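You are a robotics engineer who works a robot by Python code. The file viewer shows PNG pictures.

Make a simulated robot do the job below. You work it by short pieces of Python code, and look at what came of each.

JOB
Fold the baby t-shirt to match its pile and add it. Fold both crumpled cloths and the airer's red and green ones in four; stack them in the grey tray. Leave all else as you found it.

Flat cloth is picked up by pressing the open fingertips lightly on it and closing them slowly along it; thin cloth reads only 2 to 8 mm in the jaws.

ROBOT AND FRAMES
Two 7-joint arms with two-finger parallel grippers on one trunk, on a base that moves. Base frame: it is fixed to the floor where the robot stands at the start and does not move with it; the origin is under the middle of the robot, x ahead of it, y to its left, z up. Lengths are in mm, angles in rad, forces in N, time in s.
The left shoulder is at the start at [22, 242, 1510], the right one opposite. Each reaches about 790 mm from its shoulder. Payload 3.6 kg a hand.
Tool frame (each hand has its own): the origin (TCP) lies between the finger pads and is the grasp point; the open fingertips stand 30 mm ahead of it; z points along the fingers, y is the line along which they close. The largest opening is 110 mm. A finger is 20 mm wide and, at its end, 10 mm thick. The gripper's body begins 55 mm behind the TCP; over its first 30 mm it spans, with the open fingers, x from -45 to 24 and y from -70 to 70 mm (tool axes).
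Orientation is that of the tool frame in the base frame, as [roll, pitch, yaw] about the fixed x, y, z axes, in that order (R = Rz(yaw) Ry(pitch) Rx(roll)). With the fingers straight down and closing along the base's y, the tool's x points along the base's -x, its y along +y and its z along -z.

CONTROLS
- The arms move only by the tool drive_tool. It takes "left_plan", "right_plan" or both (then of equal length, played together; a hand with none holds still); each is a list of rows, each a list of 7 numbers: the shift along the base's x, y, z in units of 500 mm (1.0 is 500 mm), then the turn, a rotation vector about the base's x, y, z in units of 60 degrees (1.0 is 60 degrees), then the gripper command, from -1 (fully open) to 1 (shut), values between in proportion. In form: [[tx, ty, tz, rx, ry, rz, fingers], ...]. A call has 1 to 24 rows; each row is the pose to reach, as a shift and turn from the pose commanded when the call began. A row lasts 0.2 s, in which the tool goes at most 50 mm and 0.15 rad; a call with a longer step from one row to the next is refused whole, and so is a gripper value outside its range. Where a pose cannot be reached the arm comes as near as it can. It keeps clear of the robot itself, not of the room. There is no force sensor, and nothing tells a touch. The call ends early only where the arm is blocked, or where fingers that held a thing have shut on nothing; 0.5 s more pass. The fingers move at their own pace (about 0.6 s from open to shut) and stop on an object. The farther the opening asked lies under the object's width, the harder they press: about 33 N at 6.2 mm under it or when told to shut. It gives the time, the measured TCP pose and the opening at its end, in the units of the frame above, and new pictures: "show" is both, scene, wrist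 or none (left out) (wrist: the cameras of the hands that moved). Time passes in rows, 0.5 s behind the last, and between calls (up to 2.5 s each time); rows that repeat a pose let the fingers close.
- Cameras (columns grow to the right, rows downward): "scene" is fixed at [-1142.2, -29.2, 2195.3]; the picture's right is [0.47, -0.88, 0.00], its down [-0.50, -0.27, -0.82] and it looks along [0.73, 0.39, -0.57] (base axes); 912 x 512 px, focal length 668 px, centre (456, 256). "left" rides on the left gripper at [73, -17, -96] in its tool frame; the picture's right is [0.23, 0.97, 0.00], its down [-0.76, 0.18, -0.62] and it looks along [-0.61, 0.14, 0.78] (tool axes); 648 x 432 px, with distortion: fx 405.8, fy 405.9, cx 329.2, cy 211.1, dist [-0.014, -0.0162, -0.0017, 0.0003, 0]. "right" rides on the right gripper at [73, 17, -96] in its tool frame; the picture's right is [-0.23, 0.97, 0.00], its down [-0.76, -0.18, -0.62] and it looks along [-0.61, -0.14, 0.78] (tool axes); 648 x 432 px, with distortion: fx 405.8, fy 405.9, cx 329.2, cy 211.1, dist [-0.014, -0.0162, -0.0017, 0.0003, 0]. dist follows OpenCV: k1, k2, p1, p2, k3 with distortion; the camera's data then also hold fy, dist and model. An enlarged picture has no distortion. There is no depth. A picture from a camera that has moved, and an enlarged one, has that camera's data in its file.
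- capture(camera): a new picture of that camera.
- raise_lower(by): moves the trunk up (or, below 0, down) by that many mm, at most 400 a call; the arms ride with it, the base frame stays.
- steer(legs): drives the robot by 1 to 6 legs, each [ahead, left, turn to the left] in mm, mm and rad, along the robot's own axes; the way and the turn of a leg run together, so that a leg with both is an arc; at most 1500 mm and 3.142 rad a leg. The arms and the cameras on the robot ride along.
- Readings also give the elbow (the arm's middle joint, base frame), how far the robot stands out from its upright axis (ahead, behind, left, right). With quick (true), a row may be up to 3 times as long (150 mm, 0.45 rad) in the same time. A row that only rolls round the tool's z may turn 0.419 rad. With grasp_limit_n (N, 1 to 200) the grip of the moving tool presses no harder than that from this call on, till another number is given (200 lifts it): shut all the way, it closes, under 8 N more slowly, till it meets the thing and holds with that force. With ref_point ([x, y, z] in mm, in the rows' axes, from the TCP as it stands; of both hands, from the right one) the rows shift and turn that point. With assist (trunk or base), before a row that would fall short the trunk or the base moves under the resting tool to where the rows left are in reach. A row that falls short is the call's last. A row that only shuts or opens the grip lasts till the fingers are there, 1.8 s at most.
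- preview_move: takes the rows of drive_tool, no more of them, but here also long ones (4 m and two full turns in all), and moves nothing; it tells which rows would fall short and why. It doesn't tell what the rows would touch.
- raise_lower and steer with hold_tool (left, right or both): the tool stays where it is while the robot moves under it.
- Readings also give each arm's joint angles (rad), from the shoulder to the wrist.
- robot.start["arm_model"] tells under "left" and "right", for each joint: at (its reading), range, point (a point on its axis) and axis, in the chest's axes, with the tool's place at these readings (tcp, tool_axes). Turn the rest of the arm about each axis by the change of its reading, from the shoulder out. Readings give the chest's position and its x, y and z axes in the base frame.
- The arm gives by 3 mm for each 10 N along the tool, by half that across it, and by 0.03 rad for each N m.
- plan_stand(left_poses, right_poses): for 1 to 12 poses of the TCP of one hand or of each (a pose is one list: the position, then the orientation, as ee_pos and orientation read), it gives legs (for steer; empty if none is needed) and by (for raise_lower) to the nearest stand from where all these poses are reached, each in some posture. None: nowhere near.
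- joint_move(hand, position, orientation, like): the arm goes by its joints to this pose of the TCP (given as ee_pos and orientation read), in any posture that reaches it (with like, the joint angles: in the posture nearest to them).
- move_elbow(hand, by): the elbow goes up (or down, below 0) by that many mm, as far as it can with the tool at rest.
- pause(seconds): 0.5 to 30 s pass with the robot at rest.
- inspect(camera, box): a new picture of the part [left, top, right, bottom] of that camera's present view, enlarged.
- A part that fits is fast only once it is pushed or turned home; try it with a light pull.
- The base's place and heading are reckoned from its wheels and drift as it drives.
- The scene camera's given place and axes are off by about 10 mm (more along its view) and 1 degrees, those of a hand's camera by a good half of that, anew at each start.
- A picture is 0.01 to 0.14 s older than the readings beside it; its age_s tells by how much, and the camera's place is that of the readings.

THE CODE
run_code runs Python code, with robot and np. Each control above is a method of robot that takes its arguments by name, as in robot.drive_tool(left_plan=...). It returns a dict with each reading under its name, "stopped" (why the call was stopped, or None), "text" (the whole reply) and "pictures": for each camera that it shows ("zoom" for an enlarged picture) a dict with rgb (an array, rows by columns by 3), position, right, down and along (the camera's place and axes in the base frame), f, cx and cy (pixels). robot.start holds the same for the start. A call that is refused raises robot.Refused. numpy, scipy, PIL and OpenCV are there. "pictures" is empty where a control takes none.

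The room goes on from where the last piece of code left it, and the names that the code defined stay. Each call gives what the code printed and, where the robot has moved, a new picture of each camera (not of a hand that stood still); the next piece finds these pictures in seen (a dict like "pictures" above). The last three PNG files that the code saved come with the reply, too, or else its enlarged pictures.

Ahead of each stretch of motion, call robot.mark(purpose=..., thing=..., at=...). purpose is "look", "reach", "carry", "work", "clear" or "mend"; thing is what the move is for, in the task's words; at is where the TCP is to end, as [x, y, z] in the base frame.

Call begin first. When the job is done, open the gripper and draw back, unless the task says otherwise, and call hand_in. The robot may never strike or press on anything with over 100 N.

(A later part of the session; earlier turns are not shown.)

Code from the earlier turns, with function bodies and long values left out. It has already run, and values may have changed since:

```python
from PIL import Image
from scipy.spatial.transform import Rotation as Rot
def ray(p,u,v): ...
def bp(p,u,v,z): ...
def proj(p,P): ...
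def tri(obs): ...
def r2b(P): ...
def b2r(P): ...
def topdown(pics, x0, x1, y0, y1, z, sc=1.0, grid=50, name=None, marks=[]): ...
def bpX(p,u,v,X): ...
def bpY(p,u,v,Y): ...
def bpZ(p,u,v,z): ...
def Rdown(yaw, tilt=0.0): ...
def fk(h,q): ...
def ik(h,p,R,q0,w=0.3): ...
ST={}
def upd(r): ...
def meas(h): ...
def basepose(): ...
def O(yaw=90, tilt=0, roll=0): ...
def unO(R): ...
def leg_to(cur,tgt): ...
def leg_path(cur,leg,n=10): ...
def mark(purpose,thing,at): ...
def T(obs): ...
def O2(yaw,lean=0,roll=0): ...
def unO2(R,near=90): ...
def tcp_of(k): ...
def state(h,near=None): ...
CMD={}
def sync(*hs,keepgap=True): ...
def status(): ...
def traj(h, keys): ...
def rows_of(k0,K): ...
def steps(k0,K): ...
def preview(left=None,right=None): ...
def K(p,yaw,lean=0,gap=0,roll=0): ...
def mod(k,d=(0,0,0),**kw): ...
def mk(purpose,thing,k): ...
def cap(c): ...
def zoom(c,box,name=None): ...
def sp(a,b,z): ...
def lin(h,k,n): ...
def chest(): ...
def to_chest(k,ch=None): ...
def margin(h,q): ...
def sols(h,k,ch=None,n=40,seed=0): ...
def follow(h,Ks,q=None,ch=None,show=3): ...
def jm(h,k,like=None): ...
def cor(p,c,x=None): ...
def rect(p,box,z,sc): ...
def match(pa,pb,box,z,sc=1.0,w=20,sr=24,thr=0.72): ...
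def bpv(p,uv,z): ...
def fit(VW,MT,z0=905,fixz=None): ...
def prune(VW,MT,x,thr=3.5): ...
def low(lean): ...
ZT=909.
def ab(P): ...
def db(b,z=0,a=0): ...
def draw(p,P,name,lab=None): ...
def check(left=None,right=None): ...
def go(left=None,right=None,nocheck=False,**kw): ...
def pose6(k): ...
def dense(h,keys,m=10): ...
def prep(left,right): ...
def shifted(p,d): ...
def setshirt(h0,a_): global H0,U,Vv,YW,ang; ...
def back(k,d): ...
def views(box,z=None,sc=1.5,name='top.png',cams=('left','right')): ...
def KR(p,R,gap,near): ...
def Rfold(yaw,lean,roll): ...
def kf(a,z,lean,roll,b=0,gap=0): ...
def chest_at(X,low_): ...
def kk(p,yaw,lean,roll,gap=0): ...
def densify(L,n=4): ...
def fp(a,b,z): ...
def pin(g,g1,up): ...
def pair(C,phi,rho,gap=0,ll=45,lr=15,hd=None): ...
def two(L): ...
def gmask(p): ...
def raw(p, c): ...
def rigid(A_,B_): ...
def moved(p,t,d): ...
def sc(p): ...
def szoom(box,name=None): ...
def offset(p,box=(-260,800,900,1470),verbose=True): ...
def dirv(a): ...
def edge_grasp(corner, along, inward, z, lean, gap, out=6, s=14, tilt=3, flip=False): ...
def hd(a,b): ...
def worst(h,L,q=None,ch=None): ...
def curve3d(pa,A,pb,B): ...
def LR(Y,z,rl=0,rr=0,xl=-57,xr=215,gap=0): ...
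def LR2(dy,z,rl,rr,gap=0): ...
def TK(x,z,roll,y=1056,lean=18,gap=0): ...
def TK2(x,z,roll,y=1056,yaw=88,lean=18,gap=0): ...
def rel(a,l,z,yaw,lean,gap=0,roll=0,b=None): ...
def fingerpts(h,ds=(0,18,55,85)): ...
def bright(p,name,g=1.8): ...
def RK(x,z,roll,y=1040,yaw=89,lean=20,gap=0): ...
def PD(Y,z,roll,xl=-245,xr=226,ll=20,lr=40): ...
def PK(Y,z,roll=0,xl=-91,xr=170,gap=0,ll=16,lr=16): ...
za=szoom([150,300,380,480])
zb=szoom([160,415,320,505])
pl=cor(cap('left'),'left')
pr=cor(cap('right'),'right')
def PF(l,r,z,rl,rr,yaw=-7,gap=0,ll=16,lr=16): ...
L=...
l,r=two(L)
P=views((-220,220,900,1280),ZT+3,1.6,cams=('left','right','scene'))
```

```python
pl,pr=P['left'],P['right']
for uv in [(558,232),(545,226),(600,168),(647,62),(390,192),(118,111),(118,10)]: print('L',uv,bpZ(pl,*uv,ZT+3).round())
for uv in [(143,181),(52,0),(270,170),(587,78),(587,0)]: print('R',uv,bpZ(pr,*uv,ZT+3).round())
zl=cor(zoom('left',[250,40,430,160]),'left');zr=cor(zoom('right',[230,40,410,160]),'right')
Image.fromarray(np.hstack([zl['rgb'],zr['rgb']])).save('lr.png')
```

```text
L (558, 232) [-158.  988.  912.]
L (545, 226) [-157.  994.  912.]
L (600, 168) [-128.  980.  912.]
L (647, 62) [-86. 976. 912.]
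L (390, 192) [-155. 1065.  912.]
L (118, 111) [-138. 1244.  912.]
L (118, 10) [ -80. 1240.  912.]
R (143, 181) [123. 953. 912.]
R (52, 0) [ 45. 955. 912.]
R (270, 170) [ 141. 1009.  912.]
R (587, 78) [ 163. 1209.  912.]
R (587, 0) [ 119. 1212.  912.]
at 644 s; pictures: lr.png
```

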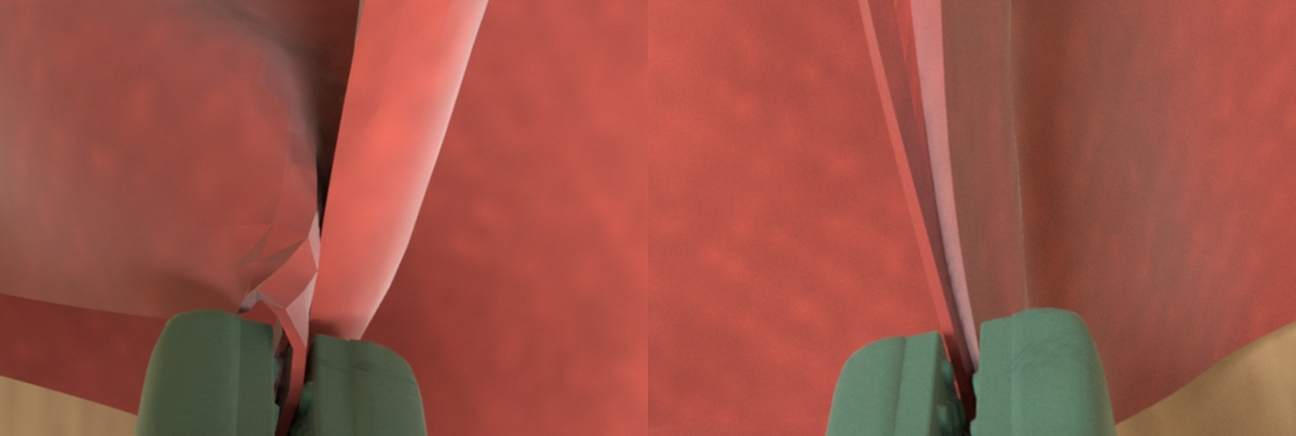

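```python
f1=PF((-136,1036),(122,985),32,27,22)
f2=PF((-138,1010),(119,963),13,27,21)
L=[(2,f1),(3,f2)]
l,r=two(L)
print(worst('left',[CMD['left']]+[k for n,k in l]),worst('right',[CMD['right']]+[k for n,k in r]))
mk('work','red cloth',r[-1][1])
go(l,r)
zl=cor(zoom('left',[130,0,600,300]),'left');zr=cor(zoom('right',[60,0,530,300]),'right')
Image.fromarray(np.hstack([zl['rgb'],zr['rgb']])).save('lr.png')
```

```text
(0, np.float64(0.36), np.float64(-412.0)) (0, np.float64(0.07), np.float64(445.0))
t 645.0 stopped None base [ 39.5 546.3  90.2] chest [  40.9  570.  1292.6]
  left tip [-137.7 1012.7  921.5  -14.3   14.4   27.9    2.3] err [ 0.3  2.7 -0.5  0.1  0.2 -0. ] elbow [-431.8  795.2 1244. ] q [1.47, 0.92, -1.98, 1.97, -2.49, 0.77, -0.56]
  right tip [118.6 965.7 921.6 178.9  14.8 -21.8   2.6] err [-0.4  2.7 -0.4  0.  -0.1 -0. ] elbow [ 442.5  846.5 1207.9] q [1.36, 0.62, -1.85, 2.07, -2.78, 1.27, -0.16]
at 645 s; pictures: scene, right, left, lr.png
```

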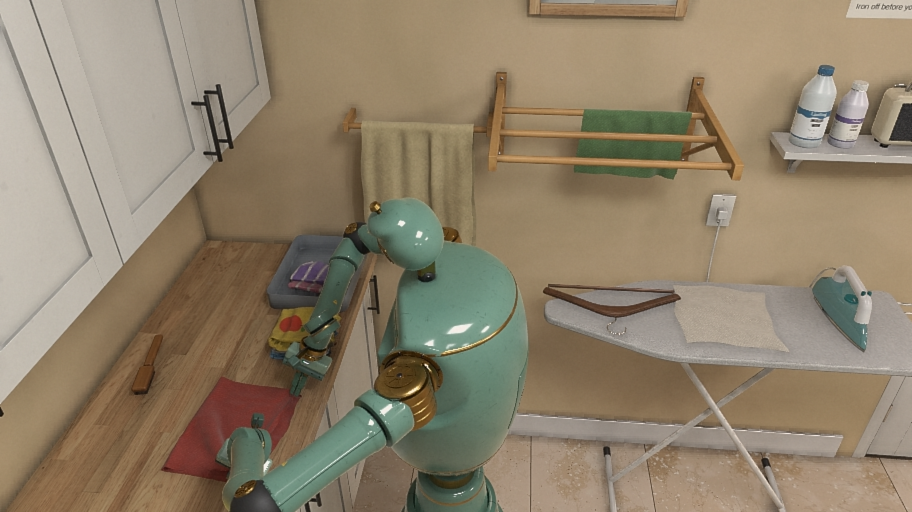

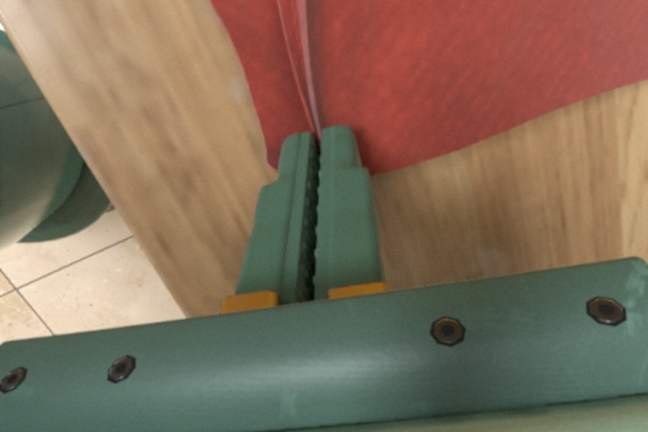

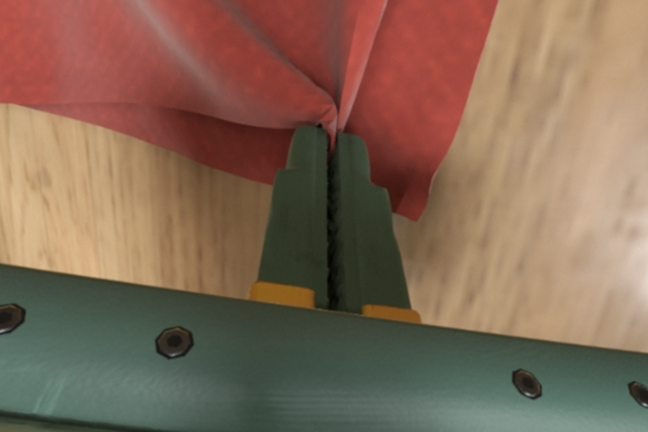

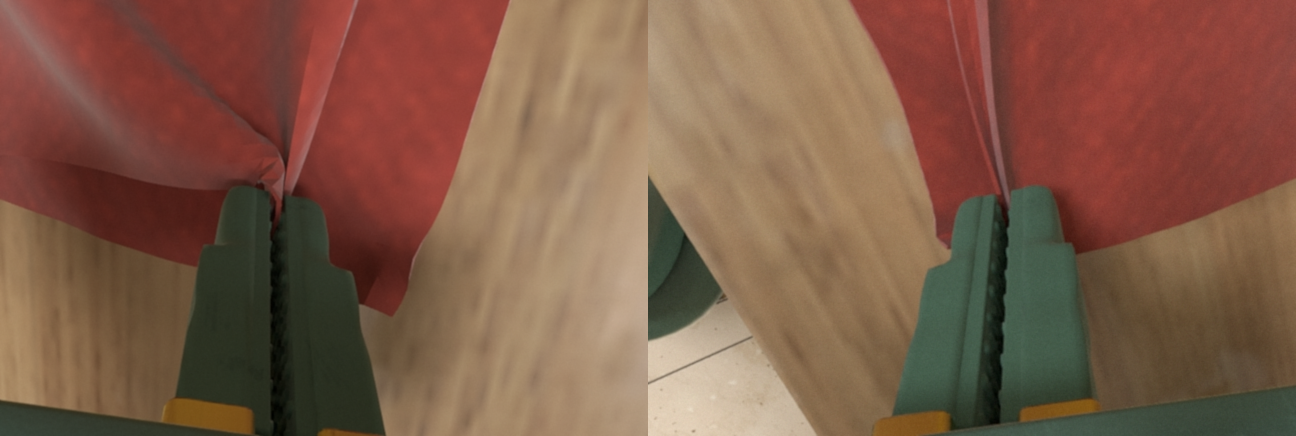

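```python
print(chest())
print({k:ST[k] for k in ST if 'out' in k.lower() or 'stand' in k.lower() or 'chest' in k.lower()})
def MP(c0,c1,z,ln,lf,gap=34,rn=0,rf=0):
    yaw=np.degrees(np.arctan2(c1[1]-c0[1],c1[0]-c0[0]))
    f=lambda c,lean,roll:kk(np.r_[c[:2],z+low(lean)]+10*np.cos(np.radians(lean))*dirv(yaw),yaw,lean,roll,gap)
    return f(c0,ln,rn),f(c1,lf,rf)
ch0=chest()
for dx in (0,-60,-120):
  for dz in (0,-60,-120):
    ch=(ch0[0]+r2b([dx,0,dz])-r2b([0,0,0]),ch0[1])
    out=[]
    for lf in (25,32,40):
        a,b=MP(np.array([-11,986]),np.array([10,1190]),ZT-2.5,38,lf)
        out.append((lf,worst('right',[CMD['right'],mod(b,(60,-40,120)),b],ch=ch)[:2]))
    print(dx,dz,out,worst('left',[CMD['left'],mod(a,(-40,0,120)),a],ch=ch)[:2])
```

```text
(array([  40.9,  570. , 1292.6]), array([[ 0. , -1. , -0. ],
       [ 1. ,  0. ,  0.1],
       [-0.1, -0. ,  1. ]]))
{'stands out': [490.0, 310.0, 550.0, 470.0], 'chest position': [-186.0, 540.4, 1292.6], 'chest axes': [[-0.3913, 0.9176, -0.0697], [-0.9199, -0.3923, -0.0001], [-0.0274, 0.0641, 0.9976]], "right joints allow a turn about the tool's z of": [3.316, -3.665], "left joints allow a turn about the tool's z of": [3.142, -4.538], 'right hand out of reach, approached as far as the arm can': 'row 1'}
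0 0 [(25, (12, np.float64(0.04))), (32, (0, np.float64(0.04))), (40, (0, np.float64(0.04)))] (10, np.float64(0.04))
0 -60 [(25, (0, np.float64(0.09))), (32, (0, np.float64(0.07))), (40, (0, np.float64(0.04)))] (0, np.float64(0.04))
0 -120 [(25, (0, np.float64(0.18))), (32, (0, np.float64(0.15))), (40, (0, np.float64(0.04)))] (0, np.float64(0.04))
-60 0 [(25, (9, np.float64(0.12))), (32, (0, np.float64(0.11))), (40, (0, np.float64(0.04)))] (0, np.float64(0.04))
-60 -60 [(25, (0, np.float64(0.22))), (32, (0, np.float64(0.16))), (40, (0, np.float64(0.04)))] (0, np.float64(0.04))
-60 -120 [(25, (0, np.float64(0.3))), (32, (0, np.float64(0.22))), (40, (0, np.float64(0.04)))] (0, np.float64(0.04))
-120 0 [(25, (12, np.float64(0.16))), (32, (0, np.float64(0.23))), (40, (0, np.float64(0.04)))] (0, np.float64(0.04))
-120 -60 [(25, (0, np.float64(0.27))), (32, (0, np.float64(0.27))), (40, (0, np.float64(0.06)))] (0, np.float64(0.04))
-120 -120 [(25, (0, np.float64(0.38))), (32, (0, np.float64(0.3))), (40, (0, np.float64(0.1)))] (0, np.float64(0.04))
at 645 s; pictures: none, as the robot has not moved
```

```python
a,b=MP(np.array([-11,986]),np.array([10,1190]),ZT-2.5,28,25)
print(robot.start['arm_model']['left'].keys() if isinstance(robot.start['arm_model']['left'],dict) else type(robot.start['arm_model']['left']))
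am=robot.start['arm_model']
for h in ('left','right'):
    J=am[h]['joints'] if 'joints' in am[h] else None
    if J: print(h,[j['range'] for j in J])
l=[(2,mod(CMD['left'],(-4,-10,0)))]
l+= [(2,mod(l[0][1],(0,-1,2),gap=20)),(2,mod(back(l[0][1],45),(-8,0,0),gap=22)),(4,kk([-130,975,ZT+140],25,20,12,30)),(6,mod(a,(-6,-10,175)))]
R0=CMD['right'].copy()
r=[(2,mod(R0,(1,-1,0))),(2,mod(R0,(1,-1,2),gap=20)),(2,mod(back(R0,45),(8,0,0),gap=22)),(4,kk([120,1040,ZT+150],140,18,-12,30)),(6,mod(b,(0,-15,175)))]
print(check(l,r))
ch=(ch0[0]+[0,0,-90],ch0[1])
for h,p,g in (('left',l,a),('right',r,b)):
    res=follow(h,densify([CMD[h]]+[k for n,k in p],3),show=0);q=res[-1][0];print(h,q.round(2),max(x[1] for x in res))
    res=follow(h,densify([mod(p[-1][1],(0,0,-90)),g],4),q=q,ch=ch,show=0);print(res[-1][0].round(2),res[-1][1],margin(h,res[-1][0]).round(2),res[-1][2][3].round())
```

```text
dict_keys(['at', 'range', 'point', 'axis', 'slides', 'tcp', 'tool_axes'])
every row is in reach
left [ 1.7  0.5 -1.7  2.1 -2.6  1.8  1. ] 0.03234747149246523
[ 1.5  0.4 -1.8  2.  -2.8  1.7  1.1] 0.003234454734923552 [1.4 0.8 0.8 0.5 0.1 1.2 1.9] [-305.  882. 1161.]
right [ 1.6 -0.1 -1.5  0.8 -2.5  1.6  0.6] 0.0654015424142177
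[ 1.4 -0.2 -1.5  0.5 -2.6  1.4  0.5] 0.0360240701840744 [1.5 0.1 1.1 0.5 0.3 1.4 2.5] [ 177.  879. 1145.]
at 645 s; pictures: scene
```

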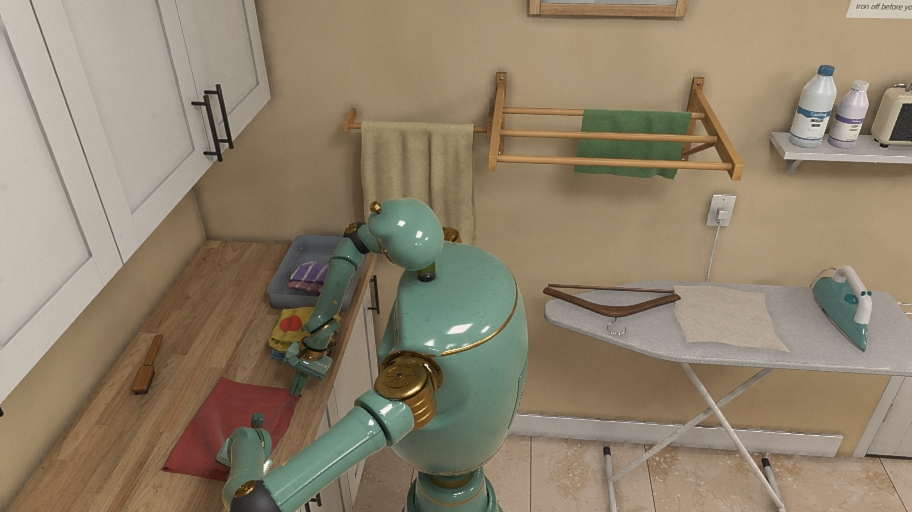

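```python
mk('work','red cloth',l[0][1])
go(l[:1],r[:1])
mk('clear','red cloth',l[2][1])
go(l[1:3],r[1:3],quiet=True)
mk('reach','red cloth',b)
go(l[3:],r[3:])
P=views((-220,220,900,1280),ZT+4,1.5,cams=('left','right','scene'))
```

```text
t 645.9 stopped None base [ 39.5 546.3  90.2] chest [  41.   570.2 1291.8]
  left tip [-140.9 1003.3  921.3  -14.4   14.5   28.     2.3] err [ 1.1  3.3 -0.7 -0.   0.3  0.1] elbow [-437.8  788.8 1243.1] q [1.46, 0.94, -1.98, 2.0, -2.52, 0.78, -0.55]
  right tip [119.  965.1 920.9 179.   14.9 -21.8   2.6] err [-1.   3.1 -1.1  0.1 -0.  -0. ] elbow [ 442.5  846.2 1210. ] q [1.37, 0.62, -1.87, 2.07, -2.78, 1.25, -0.14]
t 650.7 stopped None base [ 39.5 546.3  90.2] chest [  40.9  570.7 1291.1]
  left tip [ -15.7  987.6 1085.2   84.3   28.2   -0.3   33.8] err [ 0.4  2.8 -1.   0.1  0.2 -0.3] elbow [-314.4  881.1 1310.1] q [1.72, 0.46, -1.69, 2.13, -2.6, 1.77, 1.07]
  right tip [  11.1 1186.8 1084.7   84.3   24.9   -0.1   33.3] err [ 0.1  2.7 -1.   0.1 -0.1 -0.1] elbow [ 212.5  895.5 1285.9] q [1.63, -0.13, -1.56, 0.78, -2.45, 1.61, 0.58]
at 651 s; pictures: scene, right, left, top.png
```

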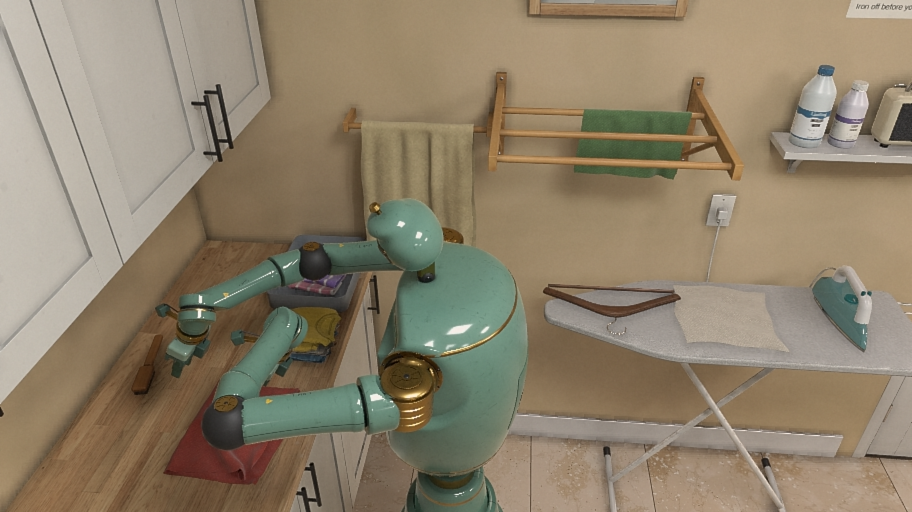

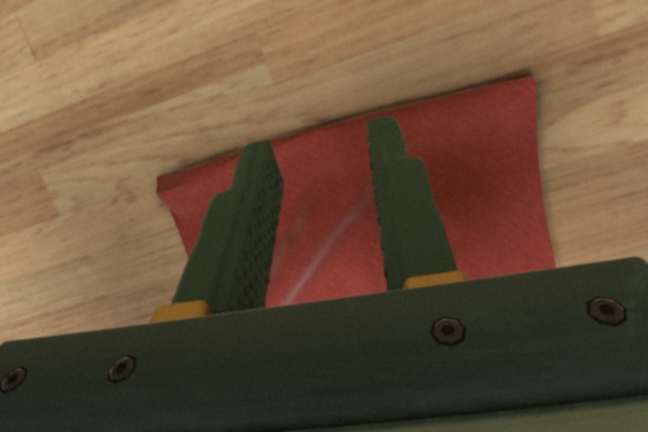

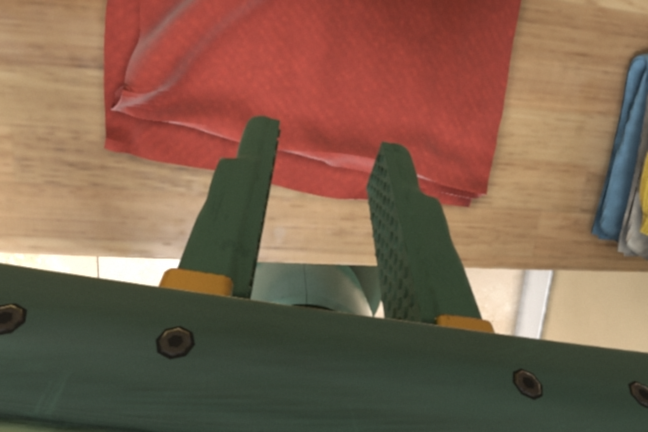

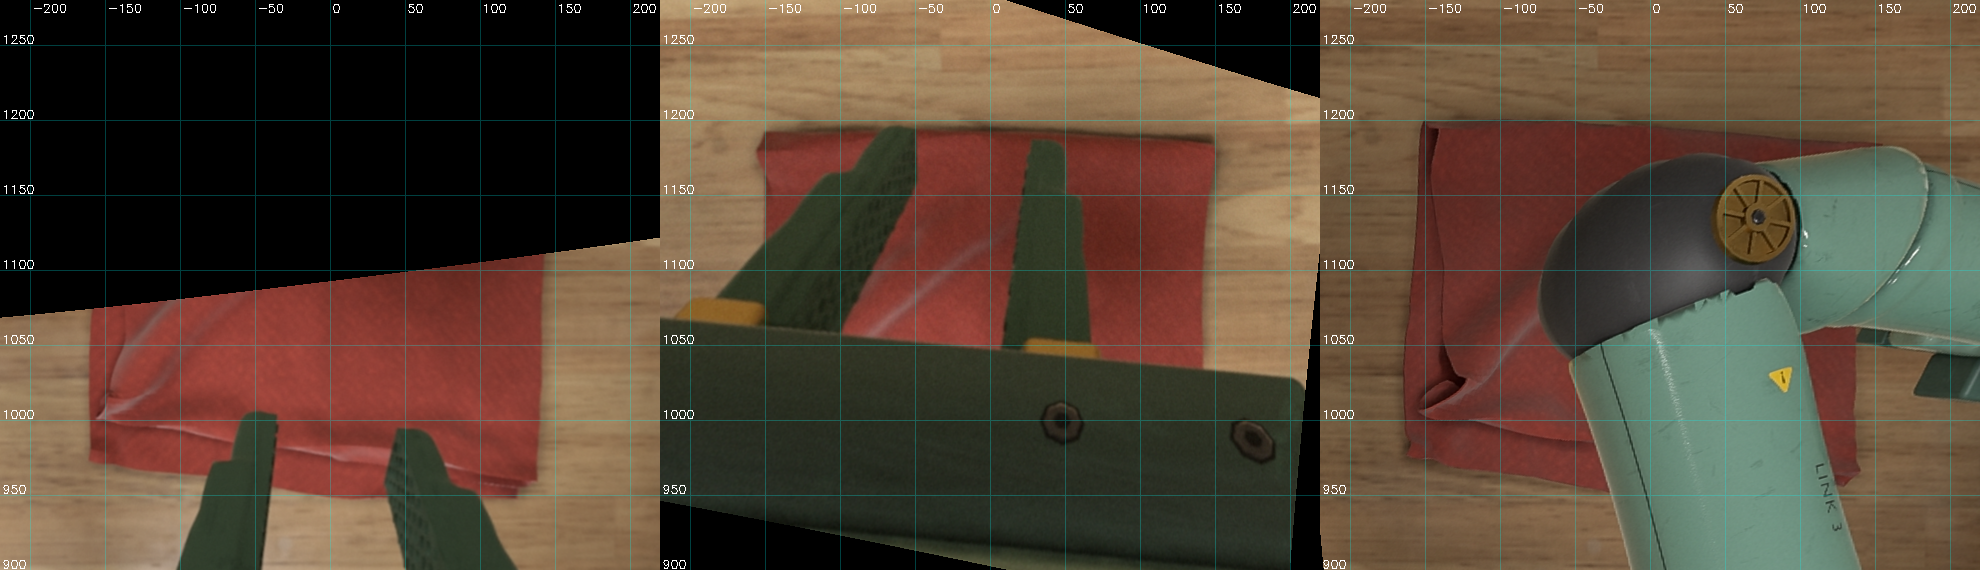

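```python
zl=cor(zoom('left',[90,50,290,183]),'left');zl2=cor(zoom('left',[260,100,500,260]),'left')
Image.fromarray(np.hstack([zl['rgb'],zl2['rgb']])).save('lr.png')
za=szoom([160,425,310,500]);bright(za,'z1.png',1.5)
```

```text
at 651 s; pictures: lr.png, z1.png
```

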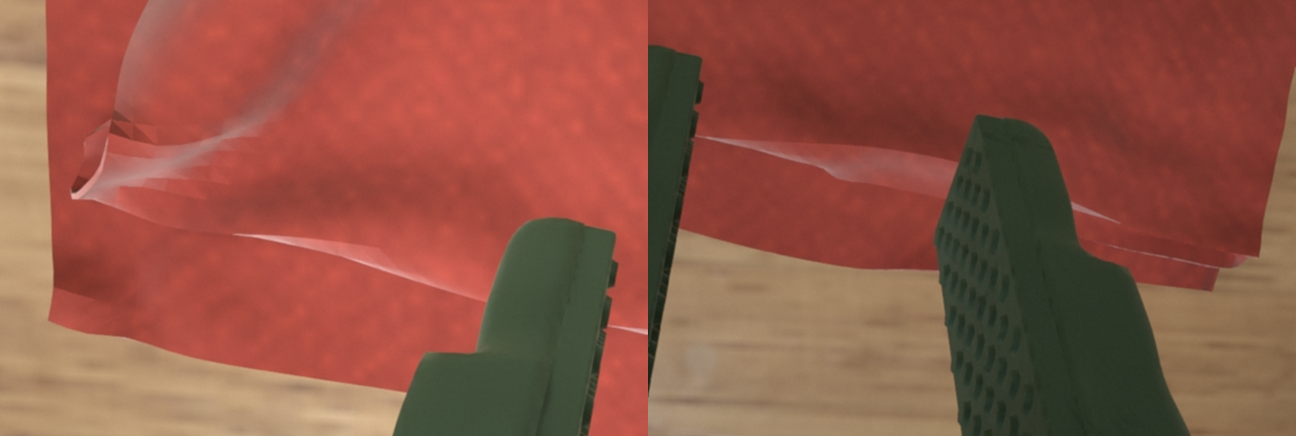

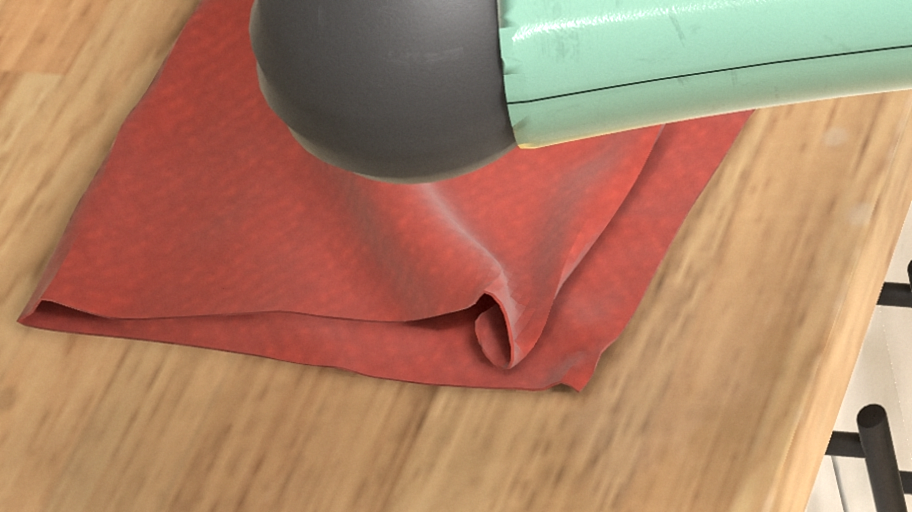

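```python
def seg(p,a,b):
    t=np.clip((p-a)@(b-a)/((b-a)@(b-a)),0,1);return np.linalg.norm(p-a-t*(b-a))
def camof(k,h): return k[:3]+O2(*k[3:6]).apply([73,-17 if h=='left' else 17,-126])
def wrof(k): return k[:3]+O2(*k[3:6]).apply([0,0,-220])
for ln,lf in ((28,25),(35,25),(35,20),(40,22),(30,20)):
    a,b=MP(np.array([-10,988]),np.array([-2,1167]),ZT-2.5,ln,lf)
    res=follow('right',densify([CMD['right'],b],4),show=0);el=res[-1][2][3]
    print(ln,lf,round(res[-1][1]),'cam-forearm',round(seg(camof(a,'left'),wrof(b),el)),'cam-hand',round(seg(camof(a,'left'),wrof(b),b[:3])),check([(5,a)],[(5,b)])[:230])
print('now',seg(camof(CMD['left'],'left'),wrof(CMD['right']),np.array([212.5,895.5,1285.9])))
```

```text
28 25 0 cam-forearm 92 cam-hand 98 every row is in reach
35 25 0 cam-forearm 103 cam-hand 114 every row is in reach
35 20 8 cam-forearm 114 cam-hand 132 right hand would fall short: row 5 (row 5: joint 2 at its end (1 is at the shoulder); short by 32.0 mm and 0.017 rad; the last pose is in reach with the trunk moved by -150.0 mm; with assist the robot looks for a place from which 
40 22 4 cam-forearm 117 cam-hand 137 right hand would fall short: row 5 (row 5: the arm is stretched; short by 12.0 mm and 0.0 rad; the last pose is in reach with the trunk moved by -150.0 mm; with assist the robot looks for a place from which the rows are in reach)
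30 20 8 cam-forearm 107 cam-hand 120 right hand would fall short: row 5 (row 5: joint 2 at its end (1 is at the shoulder); short by 32.0 mm and 0.017 rad; the last pose is in reach with the trunk moved by -150.0 mm; with assist the robot looks for a place from which 
now 110.01938211914019
at 651 s; pictures: scene
```

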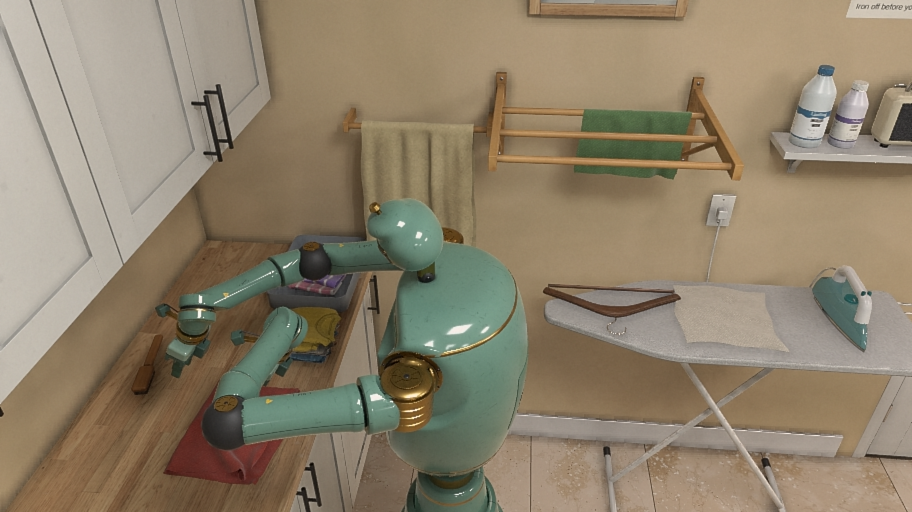

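```python
def chest_at(b,dz=0):
    c,R=chest();b0=basepose();Rz=Rot.from_euler('z',b[2]-b0[2],degrees=True).as_matrix()
    return (np.r_[b[0],b[1],0]+Rz@(c-np.r_[b0[0],b0[1],0])+[0,0,dz],Rz@R)
def PT(Y,z,rl,rr,xl=560,xr=740,ll=35,lr=25,gap=0,yaw=0):
    return (kk([xl,Y,ZT+z],yaw,ll,rl,gap),kk([xr,Y,ZT+z],yaw,lr,rr,gap))
a,b=MP(np.array([-10,988]),np.array([-2,1167]),ZT-2.5,35,25)
for S in [(170,545,72),(200,550,75),(230,555,80),(200,560,68)]:
  for dz in (0,-60,-110):
    ch=chest_at(S,dz);out=[]
    seq=[PT(1040,270,15,15,yaw=15),PT(1125,190,28,28),PT(1060,130,20,15),PT(990,55,12,0)]
    for i,h in enumerate(('left','right')):
        Ls=[s[i] for s in seq]
        k0=(a,b)[i];st=mod(k0,(0,0,250))
        # same pose relative to the base
        b0=basepose();Rz=Rot.from_euler('z',S[2]-b0[2],degrees=True).as_matrix()
        st2=st.copy();st2[:3]=np.r_[S[0],S[1],0]+Rz@(st[:3]-np.r_[b0[0],b0[1],0]);st2[3]+=S[2]-b0[2]
        res=follow(h,densify([st2]+Ls,5),ch=ch,show=0)
        tail=res[5:]
        cl=min(seg(np.array([716,905,z]),x[2][3],x[2][5]) for x in tail for z in range(950,1400,25)) if h=='right' else 0
        out.append((h[0],round(max(x[1] for x in tail)),round(min(margin(h,x[0]).min() for x in tail),2),tail[-1][2][3].round(),round(cl)))
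    print(S,dz,out)
```

```text
(170, 545, 72) 0 [('l', 12, np.float64(0.04), array([ 160.,  882., 1201.]), 0), ('r', 0, np.float64(0.22), array([ 651.,  708., 1227.]), 51)]
(170, 545, 72) -60 [('l', 12, np.float64(0.04), array([ 152.,  901., 1180.]), 0), ('r', 0, np.float64(0.24), array([ 661.,  703., 1201.]), 52)]
(170, 545, 72) -110 [('l', 15, np.float64(0.04), array([ 149.,  908., 1163.]), 0), ('r', 0, np.float64(0.25), array([ 664.,  701., 1177.]), 55)]
(200, 550, 75) 0 [('l', 0, np.float64(0.04), array([ 155.,  897., 1195.]), 0), ('r', 0, np.float64(0.16), array([ 693.,  712., 1231.]), 41)]
(200, 550, 75) -60 [('l', 0, np.float64(0.04), array([ 149.,  912., 1168.]), 0), ('r', 0, np.float64(0.18), array([ 702.,  709., 1203.]), 42)]
(200, 550, 75) -110 [('l', 4, np.float64(0.04), array([ 148.,  920., 1168.]), 0), ('r', 0, np.float64(0.19), array([ 704.,  707., 1179.]), 45)]
(230, 555, 80) 0 [('l', 0, np.float64(0.05), array([ 155.,  896., 1191.]), 0), ('r', 0, np.float64(0.11), array([ 736.,  724., 1236.]), 28)]
(230, 555, 80) -60 [('l', 0, np.float64(0.05), array([ 149.,  909., 1163.]), 0), ('r', 0, np.float64(0.14), array([ 743.,  720., 1207.]), 30)]
(230, 555, 80) -110 [('l', 2, np.float64(0.04), array([ 148.,  917., 1168.]), 0), ('r', 0, np.float64(0.15), array([ 745.,  718., 1181.]), 32)]
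(200, 560, 68) 0 [('l', 0, np.float64(0.31), array([ 150.,  947., 1197.]), 0), ('r', 0, np.float64(0.17), array([ 675.,  709., 1226.]), 45)]
(200, 560, 68) -60 [('l', 0, np.float64(0.29), array([ 146.,  959., 1169.]), 0), ('r', 0, np.float64(0.2), array([ 684.,  705., 1201.]), 46)]
(200, 560, 68) -110 [('l', 0, np.float64(0.25), array([ 145.,  964., 1146.]), 0), ('r', 0, np.float64(0.22), array([ 687.,  704., 1178.]), 49)]
at 651 s; pictures: none, as the robot has not moved
```

```python
def PT(Y,z,rl,rr,xl=551,xr=731,ll=42,lr=33,gap=0,yaw=0):
    return (kk([xl,Y,ZT+z],yaw,ll,rl,gap),kk([xr,Y,ZT+z],yaw,lr,rr,gap))
def trial(S,dz,seq,starts):
    ch=chest_at(S,dz);out=[]
    for i,h in enumerate(('left','right')):
        Ls=[s[i] for s in seq];st=starts[i]
        b0=basepose();Rz=Rot.from_euler('z',S[2]-b0[2],degrees=True).as_matrix()
        st2=st.copy();st2[:3]=np.r_[S[0],S[1],0]+Rz@(st[:3]-np.r_[b0[0],b0[1],0]);st2[3]+=S[2]-b0[2]
        res=follow(h,densify([st2]+Ls,5),ch=ch,show=0);tail=res[5:]
        cl=[round(min(seg(np.array([716,905,z]),x[2][3],x[2][5]) for z in range(950,1400,25))) for x in tail[::5]] if h=='right' else 0
        out.append((h[0],round(max(x[1] for x in tail)),float(round(min(margin(h,x[0]).min() for x in tail),2)),tail[-1][2][3].round().tolist(),cl))
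    print(S,dz,out)
seq=[PT(1090,250,20,20),PT(1125,190,28,28),PT(1060,130,20,15),PT(990,55,12,3)]
for S in [(150,550,70),(170,545,72),(170,555,66),(150,555,64)]:
    for dz in (0,-60): trial(S,dz,seq,(mod(a,(0,0,250)),mod(b,(0,0,250))))
print([round(seg(camof(s[0],'left'),wrof(s[1]),s[1][:3])) for s in seq])
```

```text
(150, 550, 70) 0 [('l', 0, 0.08, [125.0, 901.0, 1178.0], 0), ('r', 0, 0.1, [630.0, 702.0, 1224.0], [108, 115, 103, 99])]
(150, 550, 70) -60 [('l', 0, 0.09, [118.0, 919.0, 1148.0], 0), ('r', 0, 0.13, [641.0, 697.0, 1199.0], [112, 114, 101, 97])]
(170, 545, 72) 0 [('l', 0, 0.12, [125.0, 900.0, 1177.0], 0), ('r', 0, 0.07, [653.0, 705.0, 1226.0], [97, 103, 94, 92])]
(170, 545, 72) -60 [('l', 0, 0.13, [118.0, 916.0, 1146.0], 0), ('r', 0, 0.1, [663.0, 700.0, 1201.0], [101, 102, 92, 90])]
(170, 555, 66) 0 [('l', 0, 0.38, [120.0, 945.0, 1180.0], 0), ('r', 0, 0.1, [636.0, 702.0, 1223.0], [107, 114, 102, 98])]
(170, 555, 66) -60 [('l', 0, 0.38, [115.0, 958.0, 1149.0], 0), ('r', 0, 0.13, [647.0, 698.0, 1200.0], [112, 114, 100, 95])]
(150, 555, 64) 0 [('l', 0, 0.36, [120.0, 942.0, 1181.0], 0), ('r', 0, 0.13, [607.0, 700.0, 1222.0], [121, 132, 114, 106])]
(150, 555, 64) -60 [('l', 0, 0.36, [116.0, 957.0, 1150.0], 0), ('r', 0, 0.17, [620.0, 695.0, 1198.0], [128, 132, 111, 103])]
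[101, 101, 99, 99]
at 651 s; pictures: none, as the robot has not moved
```

```python
mk('reach','red cloth',b)
upd(robot.raise_lower(by=-55));sync()
pa,pb=mod(a,(0,0,32)),mod(b,(0,0,32))
go([(4,pa)],[(4,pb)])
P=views((-120,120,920,1240),ZT+5,2.0,cams=('left','right'))
```

```text
t 653.4 stopped None base [ 39.5 546.3  90.2] chest [  41.1  583.1 1236.5]
  left tip [-10.3 996.6 944.1  87.3  34.9   0.2  33.8] err [-0.7  0.4 -0.1 -0.1 -0.1  0.2] elbow [-278.9  906.2 1239.1] q [1.74, 0.34, -2.02, 2.12, -2.85, 1.63, 1.47]
  right tip [  -1.5 1176.3  942.4   87.    24.9   -0.1   33.3] err [ 0.1  0.2 -0.3 -0.4 -0.1 -0.1] elbow [ 215.2  907.3 1201. ] q [1.59, -0.13, -1.79, 0.87, -2.31, 1.38, 0.79]
at 653 s; pictures: scene, right, left, top.png
```

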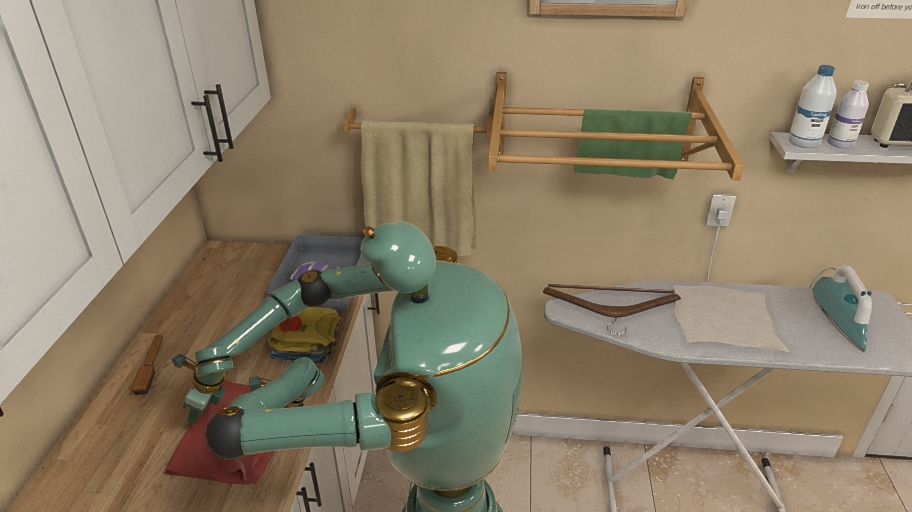

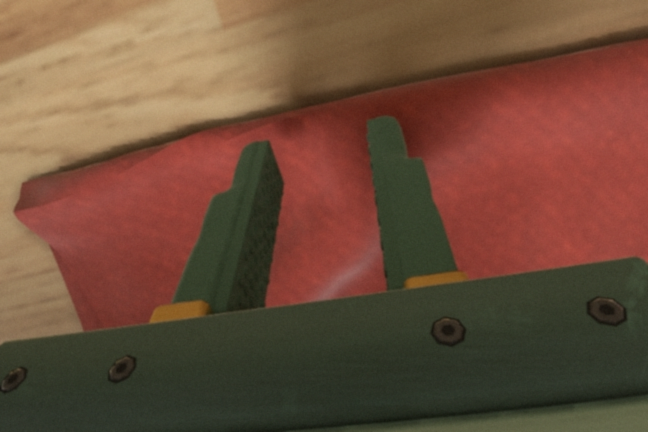

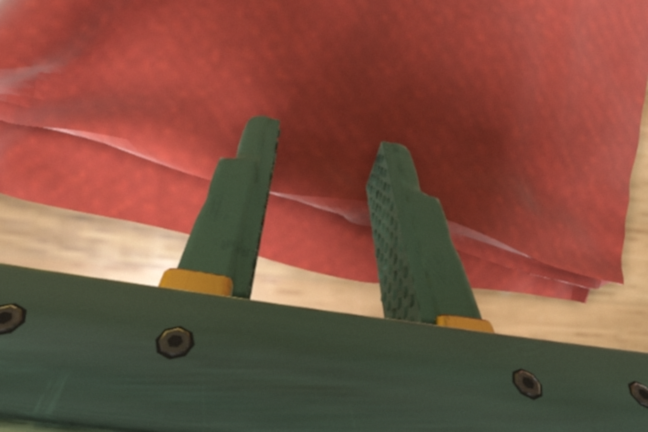

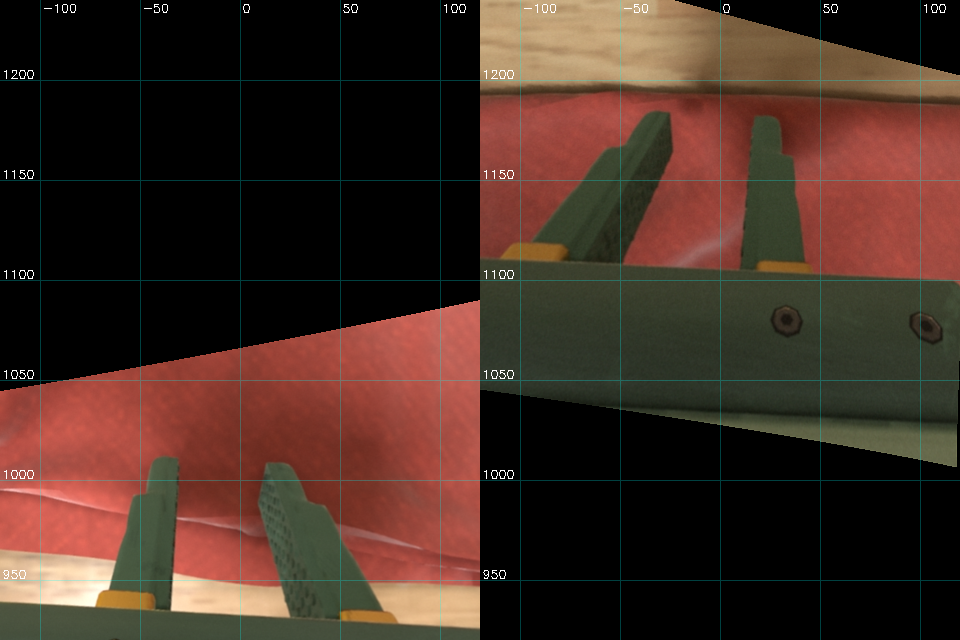

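```python
a2,b2=mod(a,(0,2,0)),mod(b,(-1,4,0))
mk('work','red cloth',b2)
go([(2,mod(a2,(0,0,8))),(2,a2),(6,mod(a2,(0,0,0.5),gap=0)),(1,mod(a2,(0,0,3),gap=0)),(3,mod(a2,(0,0,50),gap=0))],
   [(2,mod(b2,(0,0,8))),(2,b2),(6,mod(b2,(0,0,0.5),gap=0)),(1,mod(b2,(0,0,3),gap=0)),(3,mod(b2,(0,0,50),gap=0))])
za=szoom([140,360,330,500]);bright(za,'z1.png',1.4)
```

```text
t 663.2 stopped None base [ 39.6 546.3  90.2] chest [  40.7  583.5 1237.4]
  left tip [-10.5 998.4 961.8  87.3  34.9   0.4   7.8] err [-0.9  0.2 -0.4 -0.1 -0.1  0.4] elbow [-271.2  906.2 1272. ] q [1.84, 0.31, -2.06, 2.14, -2.75, 1.57, 1.53]
  right tip [  -2.7 1179.6  960.5   87.5   24.8   -0.1    7. ] err [-0.1 -0.4 -0.3  0.  -0.2 -0.1] elbow [ 214.3  907.7 1212.1] q [1.62, -0.13, -1.78, 0.86, -2.29, 1.4, 0.76]
at 663 s; pictures: scene, right, left, z1.png
```

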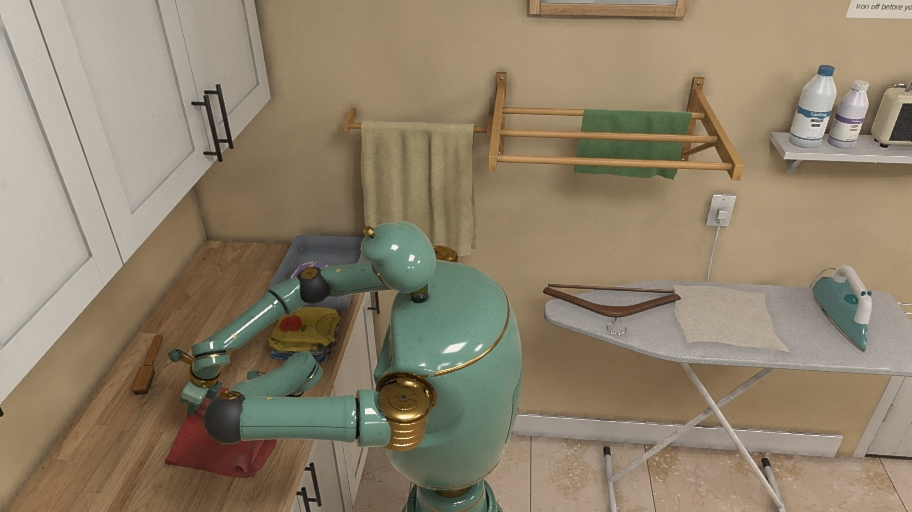

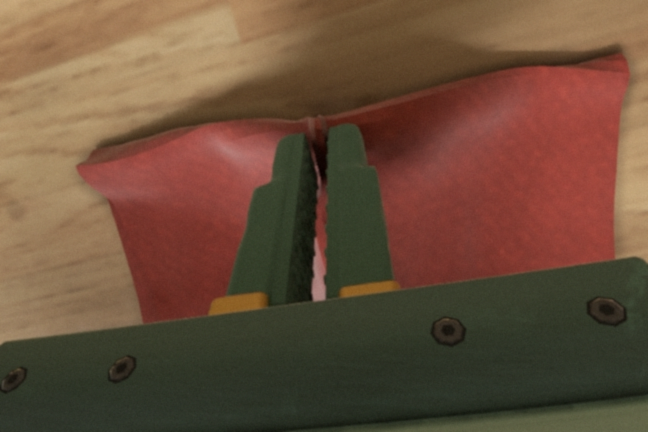

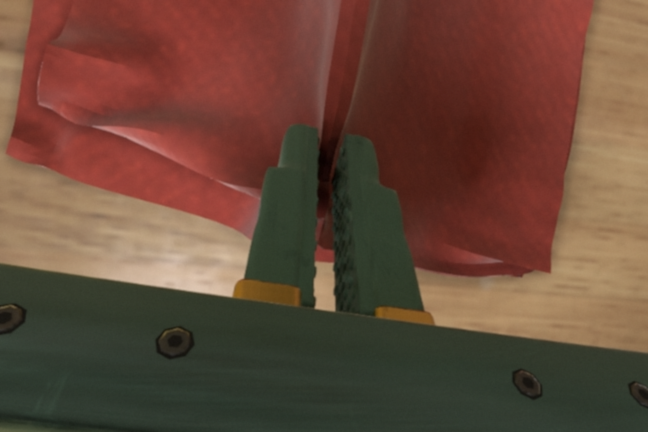

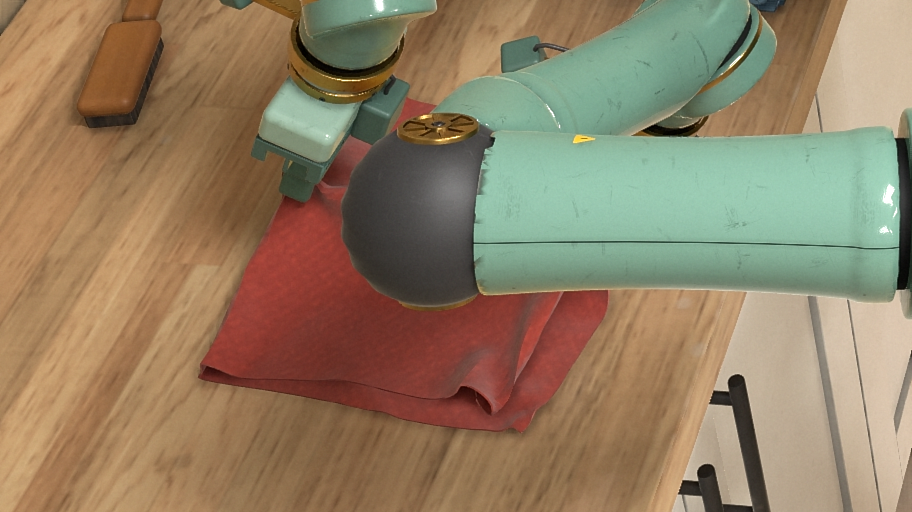

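```python
def PR(c,z,yaw,ll=35,lr=25,rl=0,rr=0,sp=183,gap=0):
    c=np.r_[c[0],c[1],ZT+z];u=dirv(yaw)*sp/2
    return (kk(c-u,yaw,ll,rl,gap),kk(c+u,yaw,lr,rr,gap))
L=[(4,PR((-5,1085),160,86)),(3,PR((10,1080),215,76,36,26)),(3,PR((45,1075),240,61,37,27,3,3)),(3,PR((90,1075),245,46,39,29,8,8)),(4,PR((140,1085),245,30,41,32,14,14))]
l,r=two(L)
print(worst('left',[CMD['left']]+[k for n,k in l]),worst('right',[CMD['right']]+[k for n,k in r]))
print(check(l,r))
```

```text
(0, np.float64(0.1), np.float64(-272.0)) (0, np.float64(0.27), np.float64(385.0))
every row is in reach
at 663 s; pictures: scene
```

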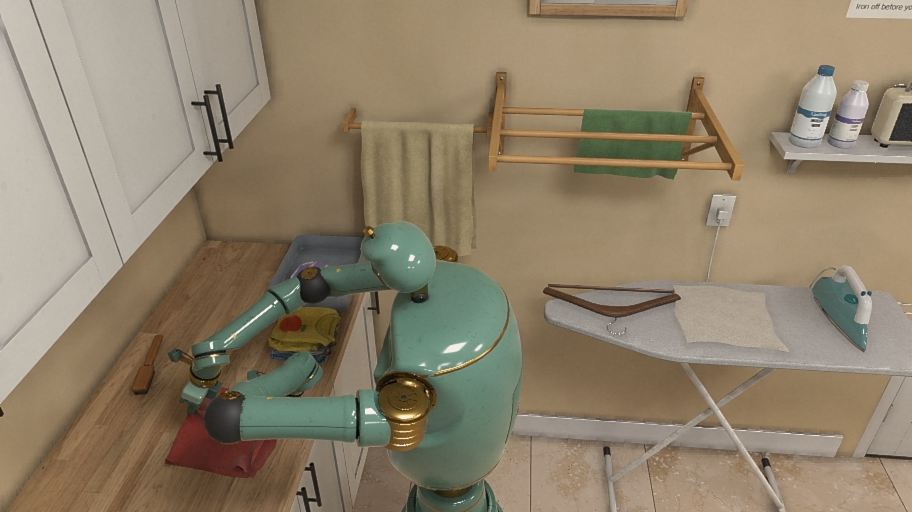

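```python
mk('work','red cloth',r[-1][1])
go(l,r)
za=szoom([170,280,340,420]);bright(za,'z1.png',1.4)
```

```text
t 668.0 stopped None base [ 39.5 546.3  90.2] chest [  41.   583.5 1237.5]
  left tip [  60.9 1039.5 1153.5   18.4   39.3   18.5    7.5] err [ 0.2  0.3 -0.5  0.3 -0.2  0.2] elbow [-323.9  869.7 1342.9] q [2.08, 0.5, -1.75, 2.0, -2.11, 1.06, 0.27]
  right tip [ 218.9 1131.3 1154.    21.3   31.    16.1    6.5] err [-0.4  0.5 -0.  -0.1  0.1 -0.3] elbow [ 381.7  877.5 1349.8] q [2.1, 0.41, -1.84, 1.57, -2.42, 1.97, 1.57]
at 669 s; pictures: scene, right, left, z1.png
```

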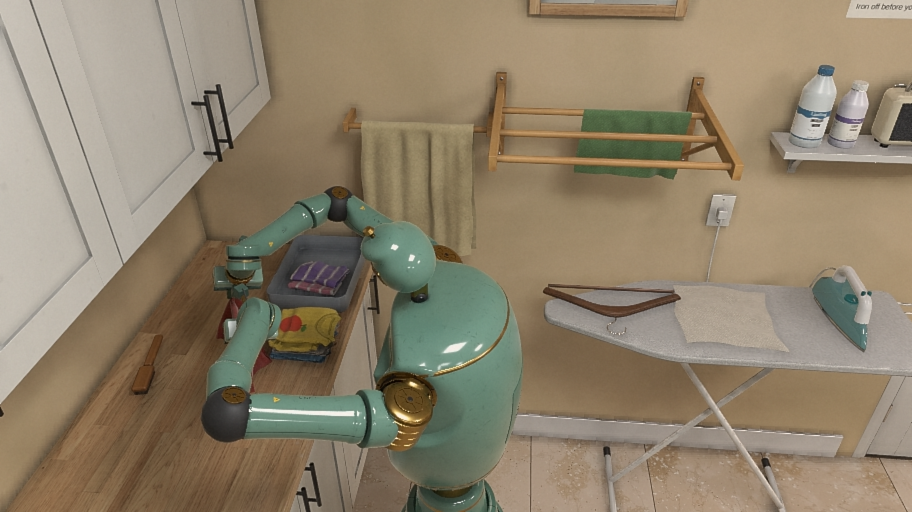

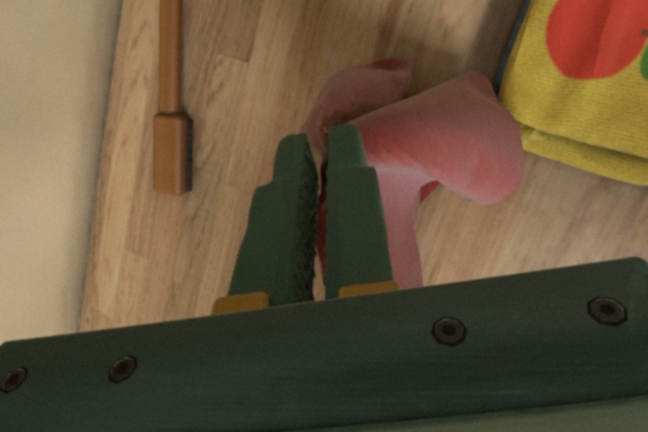

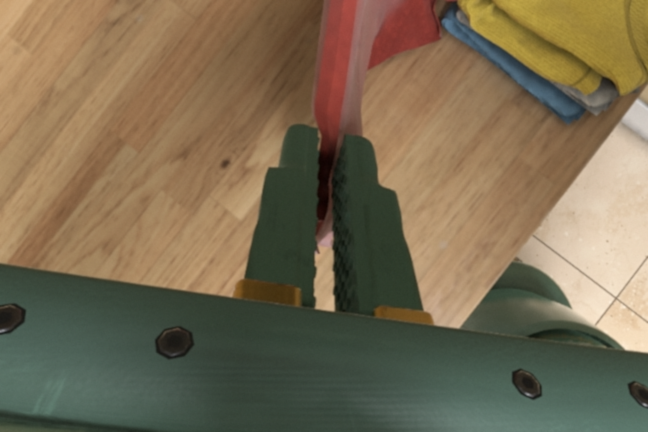

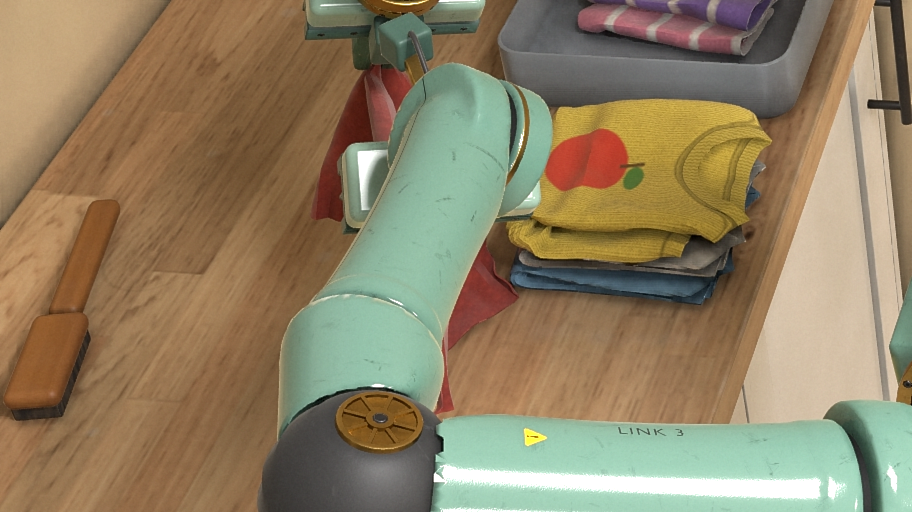

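```python
zr=cor(zoom('right',[260,30,560,290]),'right');zl=cor(zoom('left',[270,0,500,153]),'left')
Image.fromarray(np.hstack([np.clip(zr['rgb']*1.5,0,255).astype(np.uint8),zl['rgb']])).save('lr.png')
za=szoom([190,290,340,400]);bright(za,'z1.png',1.4)
```

```text
at 669 s; pictures: lr.png, z1.png
```

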